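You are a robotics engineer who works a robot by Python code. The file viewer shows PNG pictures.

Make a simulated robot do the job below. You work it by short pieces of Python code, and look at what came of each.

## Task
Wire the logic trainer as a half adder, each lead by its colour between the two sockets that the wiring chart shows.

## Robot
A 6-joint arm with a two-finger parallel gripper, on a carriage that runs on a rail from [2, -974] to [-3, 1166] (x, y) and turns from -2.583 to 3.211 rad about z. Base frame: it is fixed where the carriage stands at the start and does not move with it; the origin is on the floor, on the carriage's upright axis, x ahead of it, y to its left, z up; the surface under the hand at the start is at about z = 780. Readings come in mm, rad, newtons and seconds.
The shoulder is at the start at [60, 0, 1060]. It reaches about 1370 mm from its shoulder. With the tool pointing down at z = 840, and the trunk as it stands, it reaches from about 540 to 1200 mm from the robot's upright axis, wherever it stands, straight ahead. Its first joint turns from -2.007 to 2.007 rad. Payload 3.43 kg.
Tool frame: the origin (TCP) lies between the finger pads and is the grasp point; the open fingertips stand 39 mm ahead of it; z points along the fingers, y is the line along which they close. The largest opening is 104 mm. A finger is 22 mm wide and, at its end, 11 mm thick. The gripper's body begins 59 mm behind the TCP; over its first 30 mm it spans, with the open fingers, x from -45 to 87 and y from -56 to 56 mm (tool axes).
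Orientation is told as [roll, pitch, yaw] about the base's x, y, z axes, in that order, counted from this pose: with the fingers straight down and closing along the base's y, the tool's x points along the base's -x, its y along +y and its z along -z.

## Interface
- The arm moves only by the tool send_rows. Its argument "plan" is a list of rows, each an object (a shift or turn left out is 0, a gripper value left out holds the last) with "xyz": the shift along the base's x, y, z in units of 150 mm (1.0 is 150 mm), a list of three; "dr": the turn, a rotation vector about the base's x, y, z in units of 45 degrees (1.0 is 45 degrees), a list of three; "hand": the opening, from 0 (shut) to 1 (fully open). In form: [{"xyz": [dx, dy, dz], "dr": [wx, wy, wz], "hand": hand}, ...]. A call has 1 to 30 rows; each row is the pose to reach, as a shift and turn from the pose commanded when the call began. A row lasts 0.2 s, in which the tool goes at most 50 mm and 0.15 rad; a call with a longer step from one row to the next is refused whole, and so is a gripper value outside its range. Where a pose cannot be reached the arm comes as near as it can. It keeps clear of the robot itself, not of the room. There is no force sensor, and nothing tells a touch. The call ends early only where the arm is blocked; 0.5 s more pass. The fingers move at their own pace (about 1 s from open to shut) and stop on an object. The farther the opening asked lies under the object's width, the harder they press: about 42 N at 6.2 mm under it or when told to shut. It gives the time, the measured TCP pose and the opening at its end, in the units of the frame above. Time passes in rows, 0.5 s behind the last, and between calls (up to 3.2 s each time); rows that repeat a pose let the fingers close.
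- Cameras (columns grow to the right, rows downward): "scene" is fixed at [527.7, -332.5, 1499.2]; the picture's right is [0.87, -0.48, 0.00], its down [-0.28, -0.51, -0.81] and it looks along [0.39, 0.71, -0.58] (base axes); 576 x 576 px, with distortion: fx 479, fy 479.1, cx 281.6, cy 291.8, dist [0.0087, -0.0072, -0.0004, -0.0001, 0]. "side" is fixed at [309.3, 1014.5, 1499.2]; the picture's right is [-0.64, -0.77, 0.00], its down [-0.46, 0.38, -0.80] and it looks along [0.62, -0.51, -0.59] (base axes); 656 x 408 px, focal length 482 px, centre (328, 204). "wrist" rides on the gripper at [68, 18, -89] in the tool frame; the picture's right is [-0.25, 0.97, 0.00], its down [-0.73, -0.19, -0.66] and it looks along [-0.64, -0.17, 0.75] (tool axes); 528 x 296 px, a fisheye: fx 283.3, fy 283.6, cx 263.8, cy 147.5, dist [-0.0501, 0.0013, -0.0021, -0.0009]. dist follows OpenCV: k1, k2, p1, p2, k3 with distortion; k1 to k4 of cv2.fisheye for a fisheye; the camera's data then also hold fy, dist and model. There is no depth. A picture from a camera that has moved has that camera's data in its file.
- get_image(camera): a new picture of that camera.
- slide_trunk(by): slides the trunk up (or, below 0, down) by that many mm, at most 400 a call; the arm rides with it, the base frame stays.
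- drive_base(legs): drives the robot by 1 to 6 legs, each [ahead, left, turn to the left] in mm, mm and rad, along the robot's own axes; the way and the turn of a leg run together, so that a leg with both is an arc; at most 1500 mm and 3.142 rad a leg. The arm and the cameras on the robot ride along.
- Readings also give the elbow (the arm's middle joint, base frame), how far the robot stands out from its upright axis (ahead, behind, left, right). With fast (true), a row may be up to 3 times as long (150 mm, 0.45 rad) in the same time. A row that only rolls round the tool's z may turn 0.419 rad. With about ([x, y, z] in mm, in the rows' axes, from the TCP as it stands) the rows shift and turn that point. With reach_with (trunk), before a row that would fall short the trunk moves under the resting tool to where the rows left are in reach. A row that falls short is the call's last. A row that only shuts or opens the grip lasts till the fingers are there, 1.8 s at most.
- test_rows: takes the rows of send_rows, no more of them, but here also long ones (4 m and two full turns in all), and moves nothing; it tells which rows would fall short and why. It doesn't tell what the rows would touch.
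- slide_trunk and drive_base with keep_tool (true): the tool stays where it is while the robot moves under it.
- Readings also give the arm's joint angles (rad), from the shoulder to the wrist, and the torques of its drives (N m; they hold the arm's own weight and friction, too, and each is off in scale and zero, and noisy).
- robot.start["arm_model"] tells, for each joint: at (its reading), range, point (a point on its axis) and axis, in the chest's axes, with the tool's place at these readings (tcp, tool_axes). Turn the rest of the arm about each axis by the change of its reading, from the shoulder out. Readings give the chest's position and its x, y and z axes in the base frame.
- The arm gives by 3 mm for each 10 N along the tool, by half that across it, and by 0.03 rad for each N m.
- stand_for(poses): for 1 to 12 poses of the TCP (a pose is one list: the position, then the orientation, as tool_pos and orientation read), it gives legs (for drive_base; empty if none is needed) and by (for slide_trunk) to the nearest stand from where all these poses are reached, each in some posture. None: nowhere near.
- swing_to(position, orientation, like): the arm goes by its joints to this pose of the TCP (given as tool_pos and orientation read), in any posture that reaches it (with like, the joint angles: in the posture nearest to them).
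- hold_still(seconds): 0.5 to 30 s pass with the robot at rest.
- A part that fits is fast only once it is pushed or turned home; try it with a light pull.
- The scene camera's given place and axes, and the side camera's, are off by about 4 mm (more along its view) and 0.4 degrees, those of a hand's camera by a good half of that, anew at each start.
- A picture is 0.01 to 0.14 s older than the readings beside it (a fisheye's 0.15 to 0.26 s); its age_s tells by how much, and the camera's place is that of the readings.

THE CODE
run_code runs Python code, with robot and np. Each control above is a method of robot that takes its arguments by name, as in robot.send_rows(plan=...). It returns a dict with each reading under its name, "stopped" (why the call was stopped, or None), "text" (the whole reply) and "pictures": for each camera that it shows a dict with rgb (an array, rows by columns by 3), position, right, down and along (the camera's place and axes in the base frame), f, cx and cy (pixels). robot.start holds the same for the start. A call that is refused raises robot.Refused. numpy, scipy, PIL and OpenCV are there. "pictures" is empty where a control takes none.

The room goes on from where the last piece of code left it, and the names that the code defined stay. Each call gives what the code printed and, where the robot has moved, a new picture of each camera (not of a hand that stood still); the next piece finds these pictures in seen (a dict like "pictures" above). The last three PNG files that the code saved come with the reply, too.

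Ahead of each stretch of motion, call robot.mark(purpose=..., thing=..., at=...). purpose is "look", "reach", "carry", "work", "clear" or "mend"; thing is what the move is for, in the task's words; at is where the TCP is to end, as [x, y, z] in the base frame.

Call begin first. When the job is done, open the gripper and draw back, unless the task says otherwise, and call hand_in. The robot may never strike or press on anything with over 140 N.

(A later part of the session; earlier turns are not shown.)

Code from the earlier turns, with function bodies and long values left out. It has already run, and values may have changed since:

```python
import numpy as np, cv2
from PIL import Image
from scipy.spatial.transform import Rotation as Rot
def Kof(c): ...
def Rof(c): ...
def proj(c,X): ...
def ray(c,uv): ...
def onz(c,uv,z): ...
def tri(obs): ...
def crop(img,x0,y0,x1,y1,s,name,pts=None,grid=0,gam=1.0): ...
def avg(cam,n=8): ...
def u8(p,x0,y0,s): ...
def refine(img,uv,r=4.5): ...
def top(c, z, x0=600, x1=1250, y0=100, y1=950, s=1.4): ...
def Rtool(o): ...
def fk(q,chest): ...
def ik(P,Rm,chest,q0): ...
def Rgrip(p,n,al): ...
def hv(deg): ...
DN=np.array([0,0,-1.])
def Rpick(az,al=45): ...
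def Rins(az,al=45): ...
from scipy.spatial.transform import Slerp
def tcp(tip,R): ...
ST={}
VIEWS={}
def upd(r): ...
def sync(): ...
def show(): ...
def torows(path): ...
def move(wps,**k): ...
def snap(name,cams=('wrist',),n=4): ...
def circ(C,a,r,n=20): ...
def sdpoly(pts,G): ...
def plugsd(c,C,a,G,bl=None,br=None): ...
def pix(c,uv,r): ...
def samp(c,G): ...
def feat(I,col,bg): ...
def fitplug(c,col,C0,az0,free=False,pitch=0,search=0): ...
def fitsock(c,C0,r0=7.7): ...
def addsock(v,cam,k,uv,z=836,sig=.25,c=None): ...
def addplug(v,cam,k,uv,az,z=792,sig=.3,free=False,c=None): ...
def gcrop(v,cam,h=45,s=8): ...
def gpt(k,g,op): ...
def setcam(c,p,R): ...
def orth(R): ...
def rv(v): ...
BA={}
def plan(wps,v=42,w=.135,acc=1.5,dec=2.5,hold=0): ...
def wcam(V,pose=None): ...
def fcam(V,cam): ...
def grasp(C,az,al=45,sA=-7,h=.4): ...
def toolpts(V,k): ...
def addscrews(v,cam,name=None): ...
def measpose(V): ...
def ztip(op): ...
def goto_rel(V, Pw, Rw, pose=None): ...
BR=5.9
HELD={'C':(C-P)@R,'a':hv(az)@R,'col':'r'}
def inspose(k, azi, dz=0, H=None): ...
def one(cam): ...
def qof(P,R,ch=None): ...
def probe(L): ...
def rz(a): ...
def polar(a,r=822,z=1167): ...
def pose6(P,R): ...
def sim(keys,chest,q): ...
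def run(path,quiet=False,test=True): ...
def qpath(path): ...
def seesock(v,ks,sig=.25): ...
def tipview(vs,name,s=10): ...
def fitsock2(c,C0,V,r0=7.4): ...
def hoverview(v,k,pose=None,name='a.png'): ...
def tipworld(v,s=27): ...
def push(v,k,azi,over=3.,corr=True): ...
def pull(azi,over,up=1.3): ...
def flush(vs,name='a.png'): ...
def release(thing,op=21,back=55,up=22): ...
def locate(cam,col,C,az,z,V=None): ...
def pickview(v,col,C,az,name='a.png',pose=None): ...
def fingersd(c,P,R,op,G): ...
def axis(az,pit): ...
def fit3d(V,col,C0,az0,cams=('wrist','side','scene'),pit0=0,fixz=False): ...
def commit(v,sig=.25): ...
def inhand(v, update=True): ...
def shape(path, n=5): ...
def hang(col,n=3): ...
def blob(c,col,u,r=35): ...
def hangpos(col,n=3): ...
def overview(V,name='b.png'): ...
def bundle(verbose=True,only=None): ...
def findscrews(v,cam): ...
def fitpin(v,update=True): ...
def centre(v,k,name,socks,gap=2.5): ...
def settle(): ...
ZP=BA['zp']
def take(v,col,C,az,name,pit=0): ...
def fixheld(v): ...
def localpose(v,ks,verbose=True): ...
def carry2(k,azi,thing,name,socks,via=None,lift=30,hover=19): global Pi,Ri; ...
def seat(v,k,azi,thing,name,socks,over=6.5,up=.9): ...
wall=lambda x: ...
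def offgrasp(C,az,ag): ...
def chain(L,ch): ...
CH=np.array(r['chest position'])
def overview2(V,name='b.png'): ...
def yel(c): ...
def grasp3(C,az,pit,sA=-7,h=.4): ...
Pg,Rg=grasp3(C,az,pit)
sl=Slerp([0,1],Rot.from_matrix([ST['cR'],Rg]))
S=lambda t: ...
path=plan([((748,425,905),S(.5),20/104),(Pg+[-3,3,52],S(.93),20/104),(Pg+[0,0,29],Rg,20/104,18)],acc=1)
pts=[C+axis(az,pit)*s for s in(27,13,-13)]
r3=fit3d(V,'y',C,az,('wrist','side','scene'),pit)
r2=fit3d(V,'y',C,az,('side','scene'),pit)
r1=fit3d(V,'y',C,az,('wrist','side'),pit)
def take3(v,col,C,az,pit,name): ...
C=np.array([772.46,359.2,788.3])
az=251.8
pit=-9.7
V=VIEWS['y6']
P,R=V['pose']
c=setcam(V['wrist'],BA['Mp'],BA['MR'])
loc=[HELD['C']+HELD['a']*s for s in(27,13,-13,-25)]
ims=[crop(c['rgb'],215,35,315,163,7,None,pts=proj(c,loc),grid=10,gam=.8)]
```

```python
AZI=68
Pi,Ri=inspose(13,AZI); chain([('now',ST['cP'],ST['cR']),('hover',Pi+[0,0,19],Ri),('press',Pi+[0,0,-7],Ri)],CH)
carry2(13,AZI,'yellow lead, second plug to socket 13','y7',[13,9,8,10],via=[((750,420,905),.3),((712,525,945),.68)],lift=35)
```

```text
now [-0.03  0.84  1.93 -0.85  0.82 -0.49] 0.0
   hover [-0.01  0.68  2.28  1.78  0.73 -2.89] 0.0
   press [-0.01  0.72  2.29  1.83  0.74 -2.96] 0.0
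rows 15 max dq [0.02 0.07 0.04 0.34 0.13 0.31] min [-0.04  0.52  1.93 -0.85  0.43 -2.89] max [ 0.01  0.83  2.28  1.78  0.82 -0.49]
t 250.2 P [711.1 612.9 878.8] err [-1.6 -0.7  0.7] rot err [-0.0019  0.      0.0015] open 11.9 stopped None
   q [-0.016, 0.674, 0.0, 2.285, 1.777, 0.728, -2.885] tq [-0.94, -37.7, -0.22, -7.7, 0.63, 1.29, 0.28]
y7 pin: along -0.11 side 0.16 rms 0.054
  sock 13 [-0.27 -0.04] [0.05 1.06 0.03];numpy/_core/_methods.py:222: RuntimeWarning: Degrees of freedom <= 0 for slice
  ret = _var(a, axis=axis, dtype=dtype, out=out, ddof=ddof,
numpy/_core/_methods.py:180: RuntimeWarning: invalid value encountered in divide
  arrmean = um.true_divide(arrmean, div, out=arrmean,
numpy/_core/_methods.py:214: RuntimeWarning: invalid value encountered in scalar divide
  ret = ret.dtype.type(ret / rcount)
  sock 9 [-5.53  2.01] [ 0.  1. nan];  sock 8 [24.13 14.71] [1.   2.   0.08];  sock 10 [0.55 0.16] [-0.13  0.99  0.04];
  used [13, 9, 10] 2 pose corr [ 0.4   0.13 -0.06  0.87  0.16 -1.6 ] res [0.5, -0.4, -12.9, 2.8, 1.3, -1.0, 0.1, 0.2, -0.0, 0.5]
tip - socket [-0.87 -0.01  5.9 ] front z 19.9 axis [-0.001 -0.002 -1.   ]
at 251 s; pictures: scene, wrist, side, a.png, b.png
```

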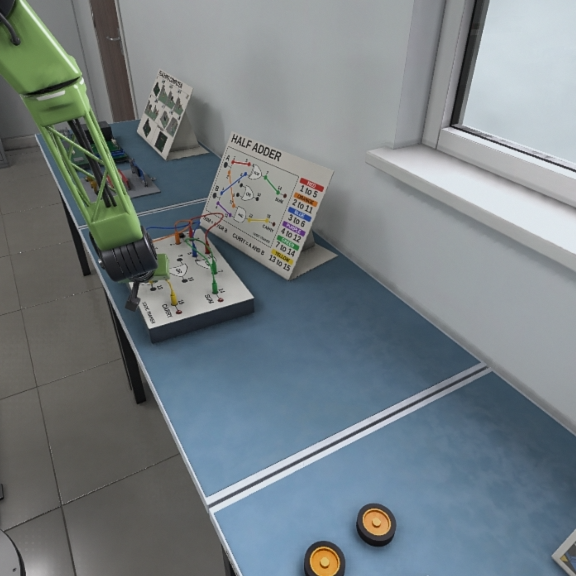

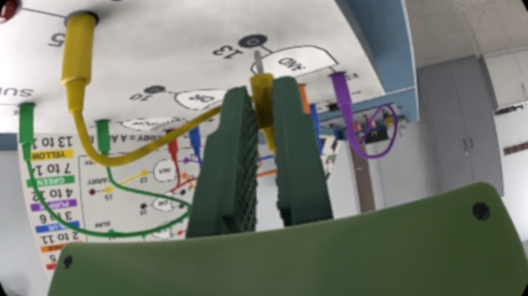

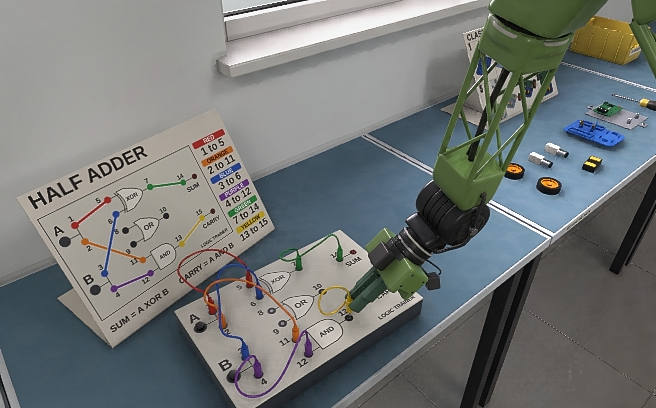

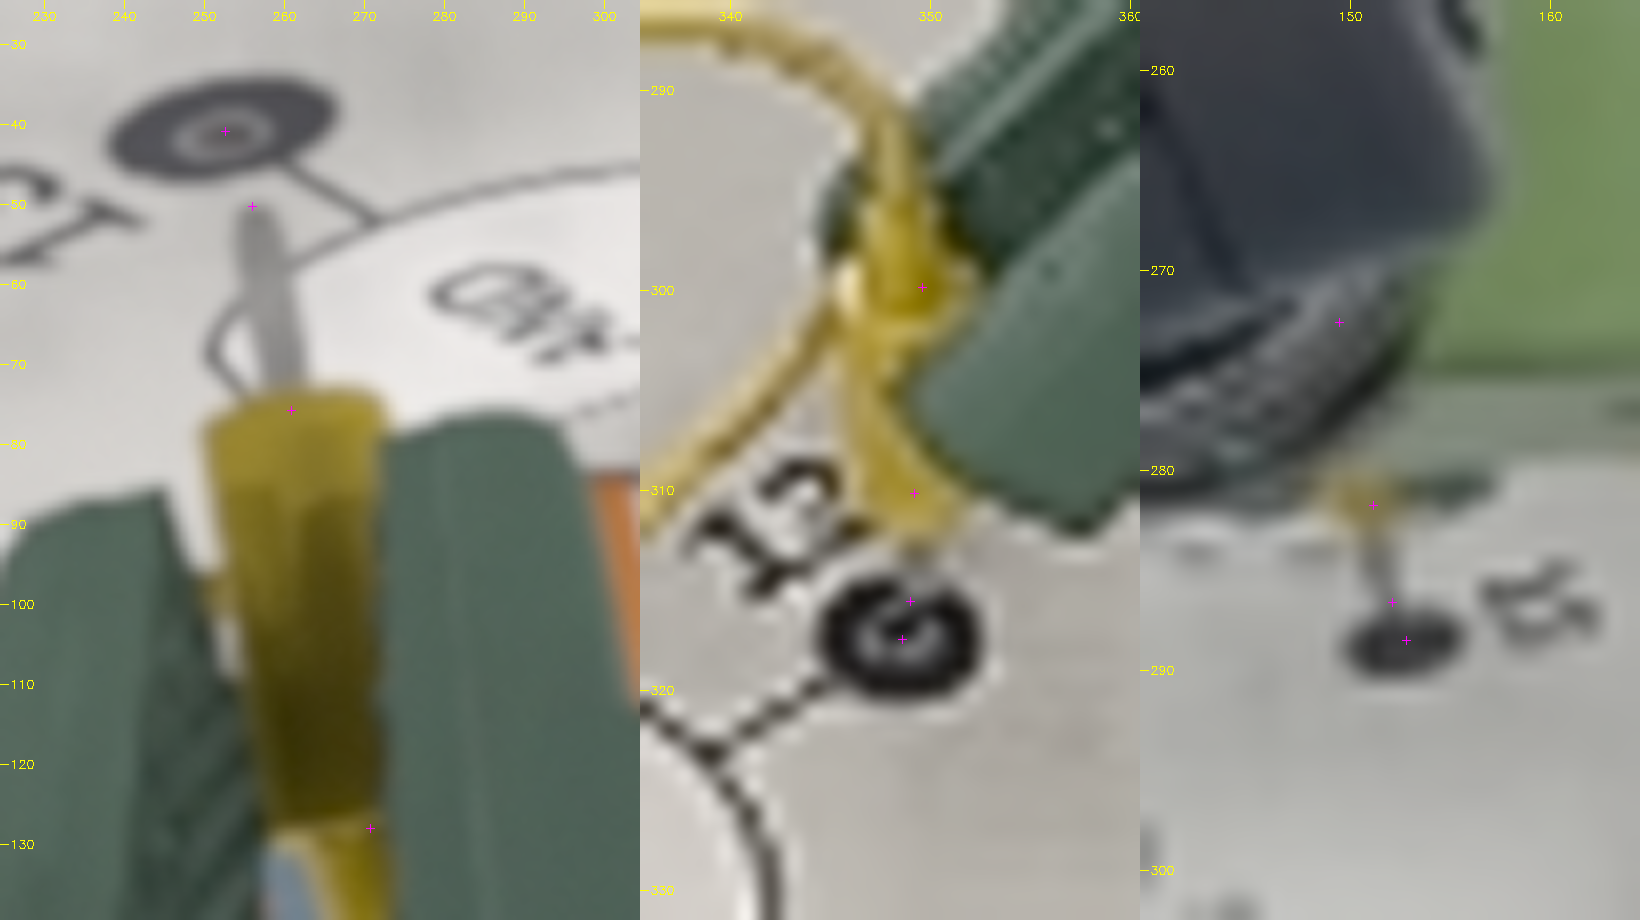

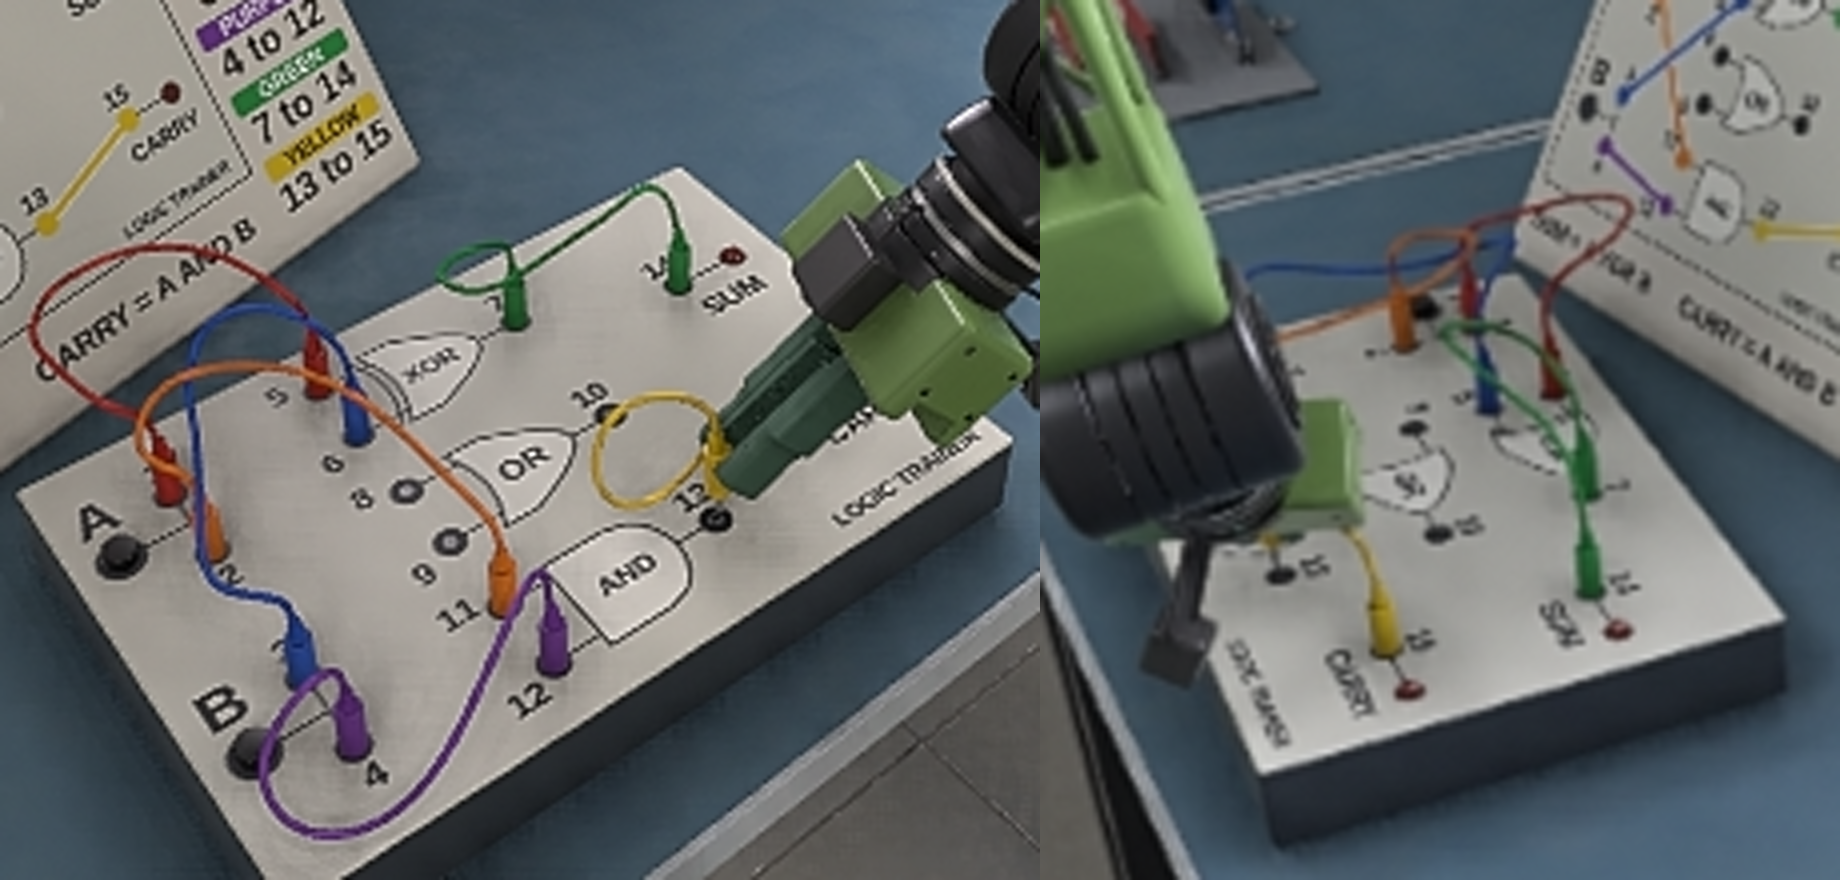

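```python
V=snap('y7',('wrist','side','scene'),8); localpose('y7',[13,10]); P,R=V['pose']
def heldpose(H,p):
    a=H['a']; n=np.array([-a[2],0,a[0]]); t=np.radians(p[2]); a2=a*np.cos(t)+n*np.sin(t)
    F=H['C']+a*13+a*p[0]+n*p[1]; return F-a2*13,a2
def outline(d,Cw,aw):
    from scipy.spatial import ConvexHull
    out=[]
    for (s0,r0,s1,r1) in((13,BR,-13,BR),(27,1.7,13,1.7),(-13,4.2,-25,2.6)):
        U=proj(d,np.vstack([circ(Cw+aw*s0,aw,r0),circ(Cw+aw*s1,aw,r1)])); out.append(U[ConvexHull(U).vertices])
    return out
def drawfit(v,H,ps,half=(11,26,11,9),Z=26):
    V=VIEWS[v]; P,R=V['pose']; d=fcam(V,'side'); ims=[]
    u=proj(d,P+R@(H['C']+H['a']*13))[0].round().astype(int); x0,y0,x1,y1=u[0]-half[0],u[1]-half[1]+6,u[0]+half[2],u[1]+half[3]
    base=cv2.resize(u8(d['rgb'])[y0:y1,x0:x1],None,fx=Z,fy=Z,interpolation=cv2.INTER_CUBIC)
    for p in ps:
        im=base.copy()
        if p is not None:
            C_,a_=heldpose(H,p)
            for U in outline(d,P+R@C_,R@a_): cv2.polylines(im,[np.round((U-[x0,y0]+.5)*Z).astype(np.int32)],True,(255,0,255),1,cv2.LINE_AA)
        ims.append(im)
    return np.hstack(ims)
import cv2
H3={'C':np.array([-2.42,.53,22.85]),'a':np.array([0.70354736,0.,0.71064837])}
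Image.fromarray(np.vstack([drawfit('y7',HELD,[None,[0,0,0],[0,0,-5]]),drawfit('y3',H3,[None,[0,0,0],[0,0,-5]])])).save('a.png')
```

```text
sock 13 [-0.28 -0.04] [0.05 1.06 0.03];  sock 10 [0.55 0.17] [-0.13  0.99  0.04];
  used [13, 10] 2 pose corr [ 0.36  0.2  -0.11  0.11  0.51  0.34] res [-0.2, 0.2, 0.7, -0.7, 0.1, 0.2, -0.1, 0.4]
Traceback (most recent call last):
  File "code95", line 24, in <module>
    Image.fromarray(np.vstack([drawfit('y7',HELD,[None,[0,0,0],[0,0,-5]]),drawfit('y3',H3,[None,[0,0,0],[0,0,-5]])])).save('a.png')
                               ~~~~~~~^^^^^^^^^^^^^^^^^^^^^^^^^^^^^^^^^^^
  File "code95", line 14, in drawfit
    base=cv2.resize(u8(d['rgb'])[y0:y1,x0:x1],None,fx=Z,fy=Z,interpolation=cv2.INTER_CUBIC)
                    ~~^^^^^^^^^^
TypeError: u8() missing 3 required positional arguments: 'x0', 'y0', and 's'
at 251 s; pictures: none, as the robot has not moved
```

```python
def drawfit(v,H,ps,half=(11,26,11,9),Z=24):
    V=VIEWS[v]; P,R=V['pose']; d=fcam(V,'side'); ims=[]
    u=proj(d,P+R@(H['C']+H['a']*13))[0].round().astype(int); x0,y0,x1,y1=u[0]-half[0],u[1]-half[1]+6,u[0]+half[2],u[1]+half[3]
    base=cv2.resize(np.clip(255*(d['rgb'][y0:y1,x0:x1]/255.)**.8,0,255).astype(np.uint8),None,fx=Z,fy=Z,interpolation=cv2.INTER_CUBIC)
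    for p in ps:
        im=base.copy()
        if p is not None:
            C_,a_=heldpose(H,p)
            for U in outline(d,P+R@C_,R@a_): cv2.polylines(im,[np.round((U-[x0,y0]+.5)*Z).astype(np.int32)],True,(255,0,255),1,cv2.LINE_AA)
        ims.append(im)
    return np.hstack(ims)
Image.fromarray(np.vstack([drawfit('y7',HELD,[None,[0,0,0],[0,0,-5]]),drawfit('y3',H3,[None,[0,0,0],[0,0,-5]])])).save('a.png')
```

```text
at 251 s; pictures: a.png
```

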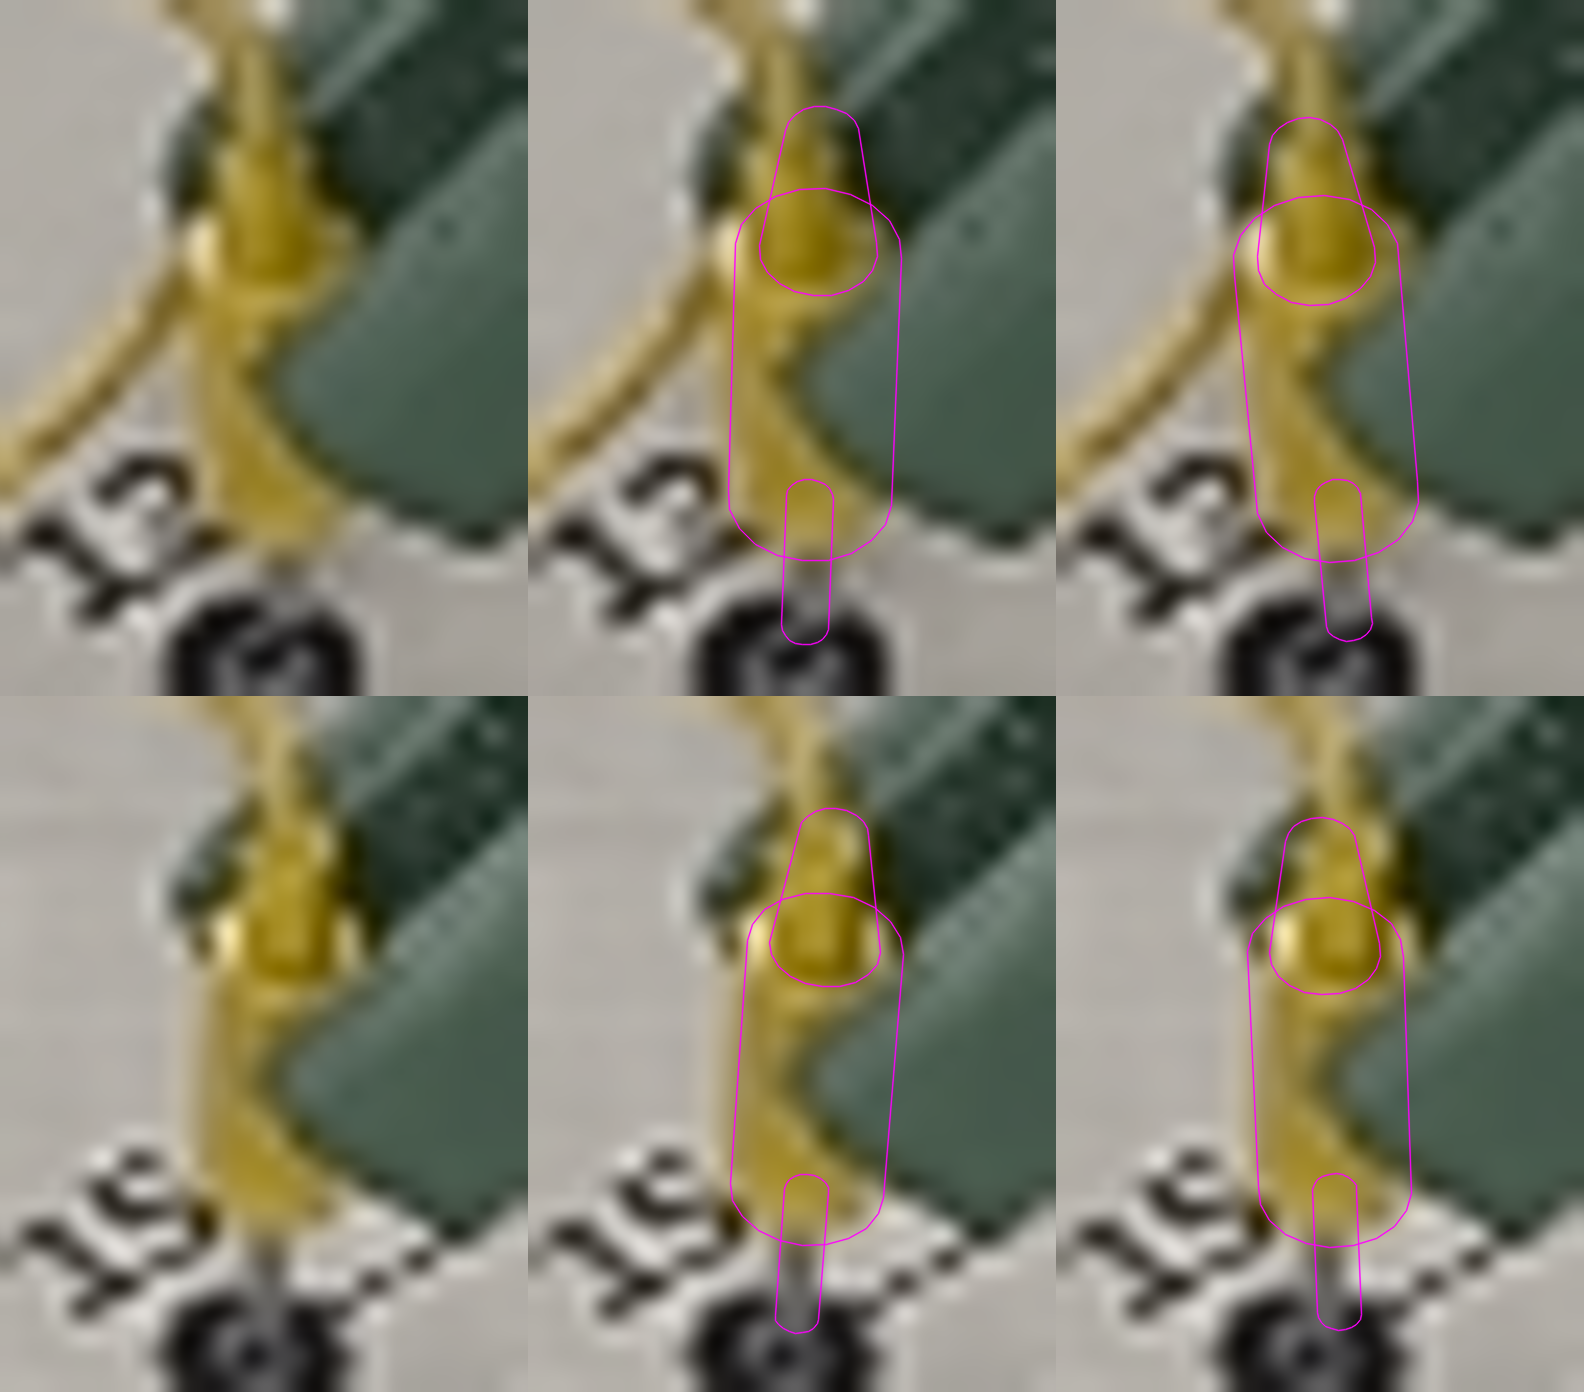

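```python
C_,a_=heldpose(HELD,[-.2,-.3,-3.5]); HELD['C'],HELD['a']=C_,a_
hoverview('y7',13,name='b.png')
def seat2(v,k,azi,thing,name,socks,over=6.5,up=.9,go=True):
    P,R=VIEWS[v]['pose']; T=P+R@(HELD['C']+HELD['a']*27); aw=R@HELD['a']; ax=np.cross(aw,DN); ax=R[:,1]*(ax@R[:,1]); dR=rv(ax)
    e=T-BA['pts'][k]; fz=e[2]+14; lat=-np.r_[e[:2],0]; P0=ST['cP']+(T+dR@(P-T)-P); Rc=dR@ST['cR']
    print('turn deg',np.round(np.degrees(ax),2),'shift',np.round(P0+lat-ST['cP'],2),'q press',qof(P0+lat-[0,0,fz+over],Rc))
    ds=[.8,e[2]*.45,e[2]+.3,e[2]+5,e[2]+10,fz+1,fz+over*.7,fz+over,fz+over,fz+over]
    path=[(P0+lat+[0,0,-d]+hv(azi)*max(0,d-fz)*.3,Rc,None) for d in ds]
    print(robot.test_rows(plan=torows(path))['text'])
    if not go: return
    robot.mark(purpose='work',thing=thing,at=(P0+lat-[0,0,fz]).tolist())
    run(path)
    V=snap(name+'a',('wrist',),2); localpose(name+'a',socks,False); t=tipworld(name+'a',13)-BA['pts'][k]; print('pressed: front - socket',np.round(t,2),list(V['socks']))
    if abs(t[2])>1.4: flush([name+'a']); raise RuntimeError('not home')
    P0=ST['cP'].copy(); N=P0+[0,0,over+t[2]]-hv(azi)*over*.3
    run([((P0+N)/2,Rc,None)]+[(N+[0,0,up],Rc,None)]*4)
    V=snap(name+'b',('wrist',),2); localpose(name+'b',socks,False); t2=tipworld(name+'b',13)-BA['pts'][k]; print('pulled: front - socket',np.round(t2,2))
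    flush([name+'a',name+'b'])
seat2('y7',13,AZI,'yellow plug into socket 13','y8',[10],go=False)
```

```text
tip - socket [-1.38 -1.03  6.07] front z 20.04 axis [-0.024 -0.059 -0.998]
turn deg [ 3.4  -1.36 -0.  ] shift [ 0.38 -1.47 -1.14] q press [ 0.    0.74  2.3   1.86  0.81 -3.  ]
every row is in reach
at 251 s; pictures: scene, wrist, side, b.png
```

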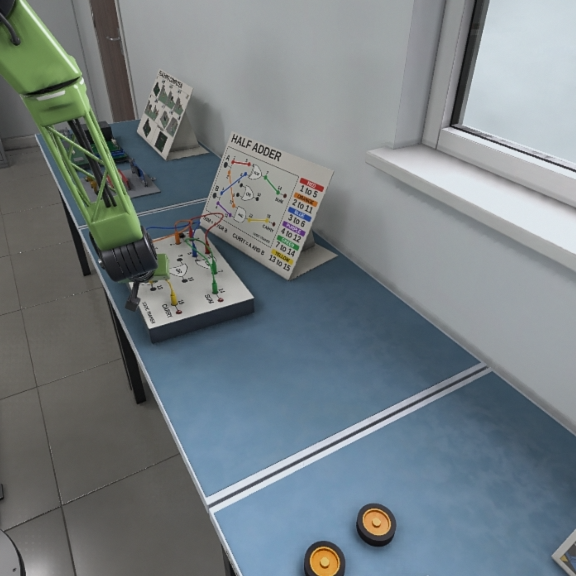

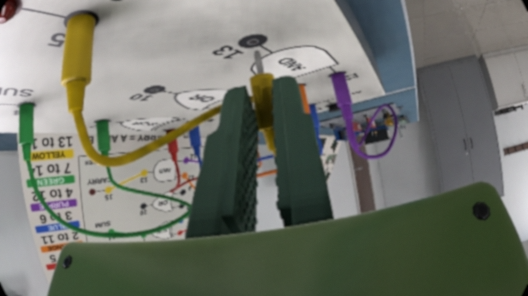

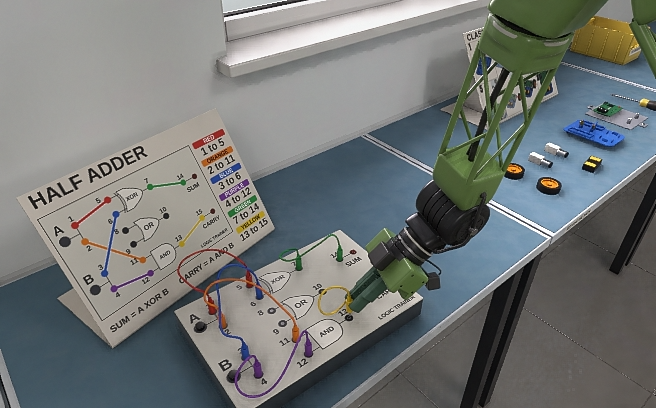

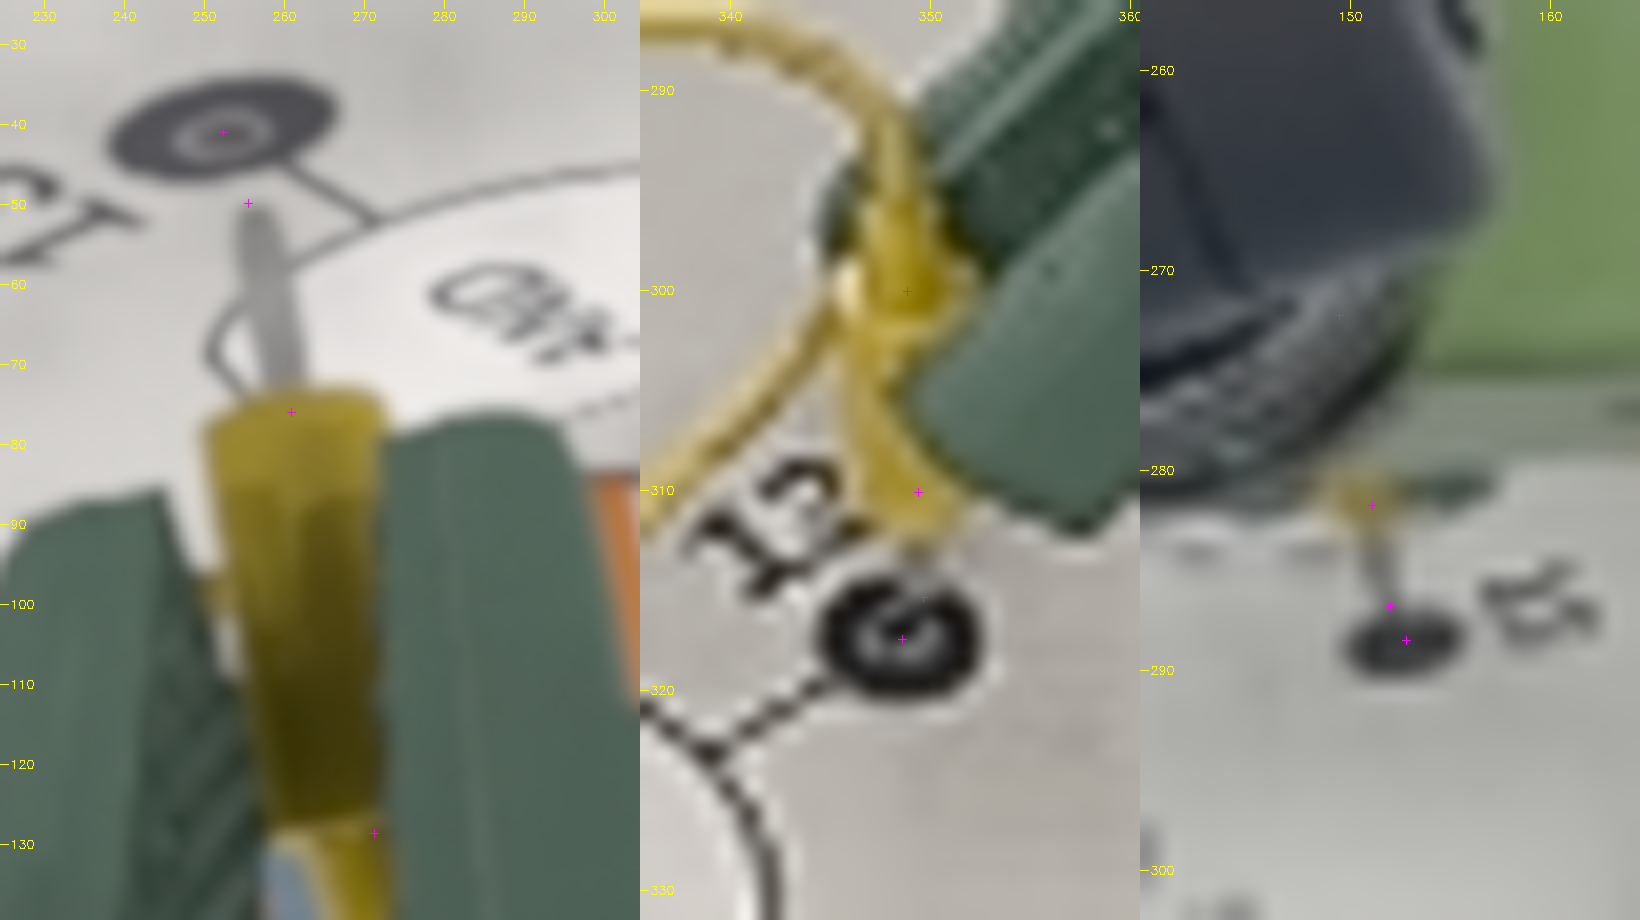

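```python
print({k:v for k,v in ST['r'].items() if 'allow' in k})
def seat2(v,k,azi,thing,name,socks,yaw=0,frac=1,over=6.5,up=.9):
    P,R=VIEWS[v]['pose']; T=P+R@(HELD['C']+HELD['a']*27); aw=R@HELD['a']; ax=np.cross(aw,DN); ax=R[:,1]*(ax@R[:,1])*frac; dR=rv(np.array([0,0,np.radians(yaw)]))@rv(ax); azi+=yaw
    e=T-BA['pts'][k]; fz=e[2]+14; lat=-np.r_[e[:2],0]; P0=ST['cP']+(T+dR@(P-T)-P); Rc=dR@ST['cR']; q=qof(P0+lat-[0,0,fz+over],Rc)
    print('shift',np.round(P0+lat-ST['cP'],2),'q press',q); assert q[-1]>-2.975
    ds=[.5,e[2]*.3,e[2]*.6,e[2]+.3,e[2]+5,e[2]+10,fz+1,fz+over*.7,fz+over,fz+over,fz+over]
    path=[(P0+lat+[0,0,-d]+hv(azi)*max(0,d-fz)*.3,Rc,None) for d in ds]
    robot.mark(purpose='work',thing=thing,at=(P0+lat-[0,0,fz]).tolist())
    run(path)
    V=snap(name+'a',('wrist',),2); localpose(name+'a',socks,False); t=tipworld(name+'a',13)-BA['pts'][k]; print('pressed: front - socket',np.round(t,2),list(V['socks']))
    if abs(t[2])>1.4: flush([name+'a']); raise RuntimeError('not home')
    P0=ST['cP'].copy(); N=P0+[0,0,over+t[2]]-hv(azi)*over*.3
    run([((P0+N)/2,Rc,None)]+[(N+[0,0,up],Rc,None)]*4)
    V=snap(name+'b',('wrist',),2); localpose(name+'b',socks,False); t2=tipworld(name+'b',13)-BA['pts'][k]; print('pulled: front - socket',np.round(t2,2))
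    flush([name+'a',name+'b'])
HELD['C'][1]+=.12
seat2('y7',13,AZI,'yellow plug into socket 13','y8',[10],yaw=5,frac=.85)
```

```text
{}
shift [ 2.2  -1.63 -0.96] q press [ 0.01  0.74  2.26  1.73  0.81 -2.96]
t 253.0 P [712.9 611.8 856.1] err [-2.6 -2.   5.6] rot err [ 0.0174 -0.0041  0.0034] open 11.9 stopped None
   q [0.01, 0.733, 0.0, 2.264, 1.724, 0.822, -2.95] tq [-2.51, -28.54, -0.82, -2.65, 0.61, -2.97, 0.25]
pressed: front - socket [-0.47  1.02 -0.96] []
t 254.2 P [713.1 612.1 856.3] err [-1.8  0.1 -0.7] rot err [0.008  0.0029 0.0049] open 11.9 stopped None
   q [0.009, 0.73, 0.0, 2.262, 1.714, 0.813, -2.936] tq [3.65, -39.03, -0.07, -7.15, 1.01, 0.29, 0.4]
pulled: front - socket [-0.16  0.17 -0.08]
at 254 s; pictures: scene, wrist, side, a.png
```

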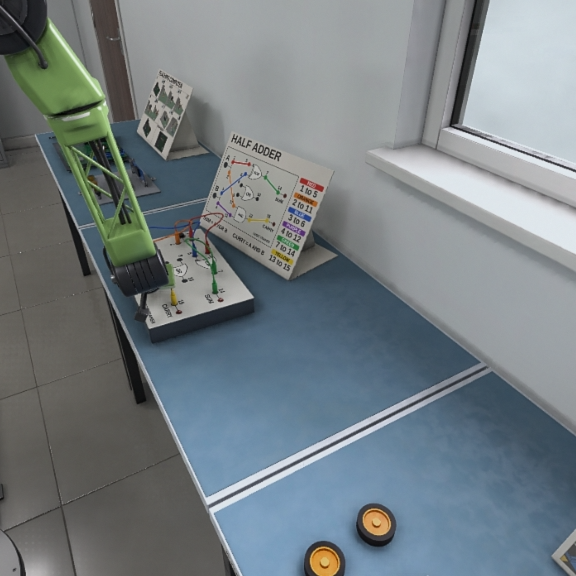

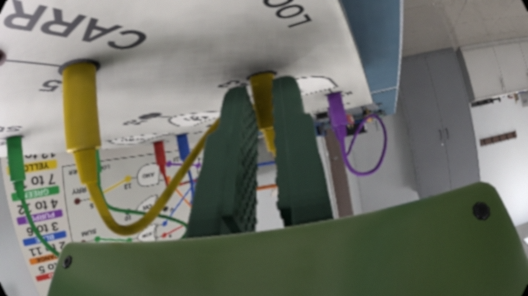

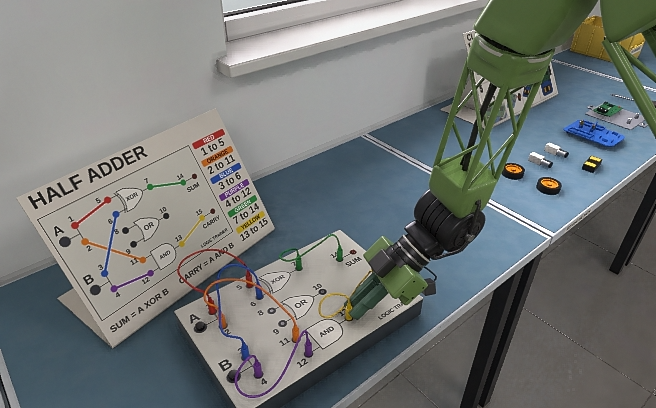

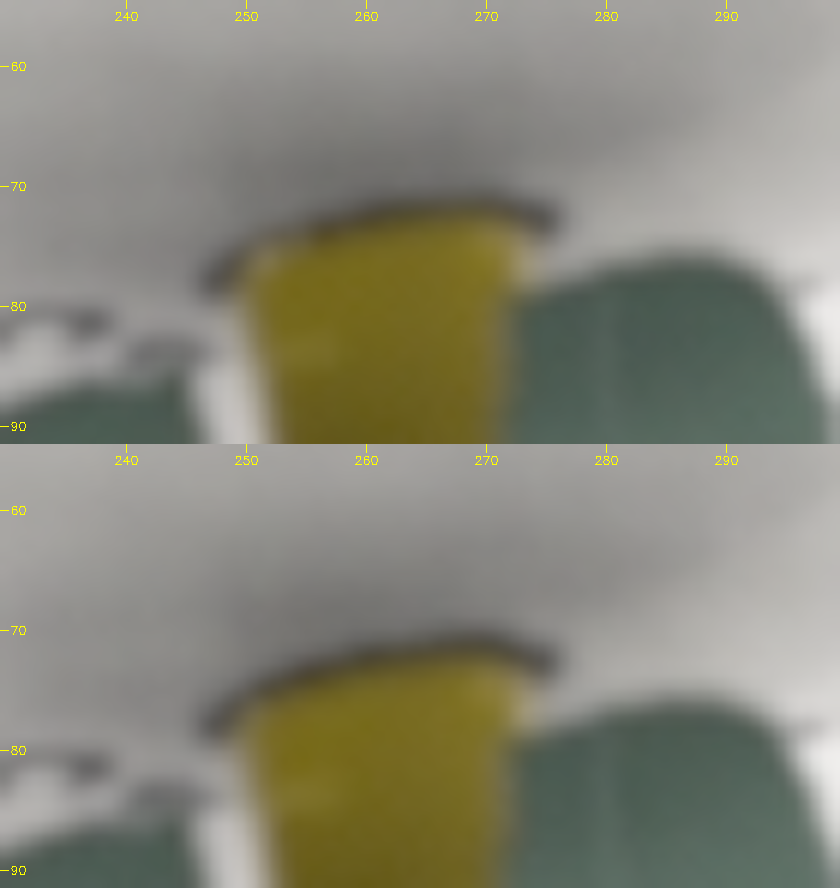

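```python
R=ST['cR']; P0=ST['cP'].copy(); Pe=np.array([690.,480.,1090.])
path=[(P0,R,21/104)]+plan([(P0-R[:,2]*22+[0,0,5],R,21/104,16),(P0-R[:,2]*55+[0,0,26],R,21/104,28),(P0-R[:,2]*85+[0,0,50],R,21/104,36),(Pe,R,1.0,40)],acc=1,dec=2.5)
qpath(path)
robot.mark(purpose='clear',thing='yellow plug in socket 13',at=Pe.tolist())
run(path); HELD.clear()
V=snap('end',('wrist','side','scene'),8)
Image.fromarray(crop(V['side']['rgb'],165,215,430,408,6,None)).save('a.png')
Image.fromarray(crop(V['scene']['rgb'],100,195,270,350,8,None)).save('b.png')
Image.fromarray(crop(V['side']['rgb'],10,100,290,360,5,None)).save('c.png')
```

```text
rows 11 max dq [0.03 0.05 0.03 0.09 0.04 0.09] min [ 0.01  0.39  2.16  1.14  0.81 -2.94] max [ 0.23  0.73  2.27  1.72  0.95 -2.38]
t 257.1 P [ 689.7  479.2 1092.4] err [-0.3 -0.8  2.4] rot err [-0.      0.004   0.0014] open 103.9 stopped None
   q [0.23, 0.382, 0.0, 2.155, 1.134, 0.955, -2.368] tq [-1.74, -27.91, -0.13, -14.43, 1.11, 0.97, 0.27]
at 257 s; pictures: scene, wrist, side, a.png, b.png, c.png
```

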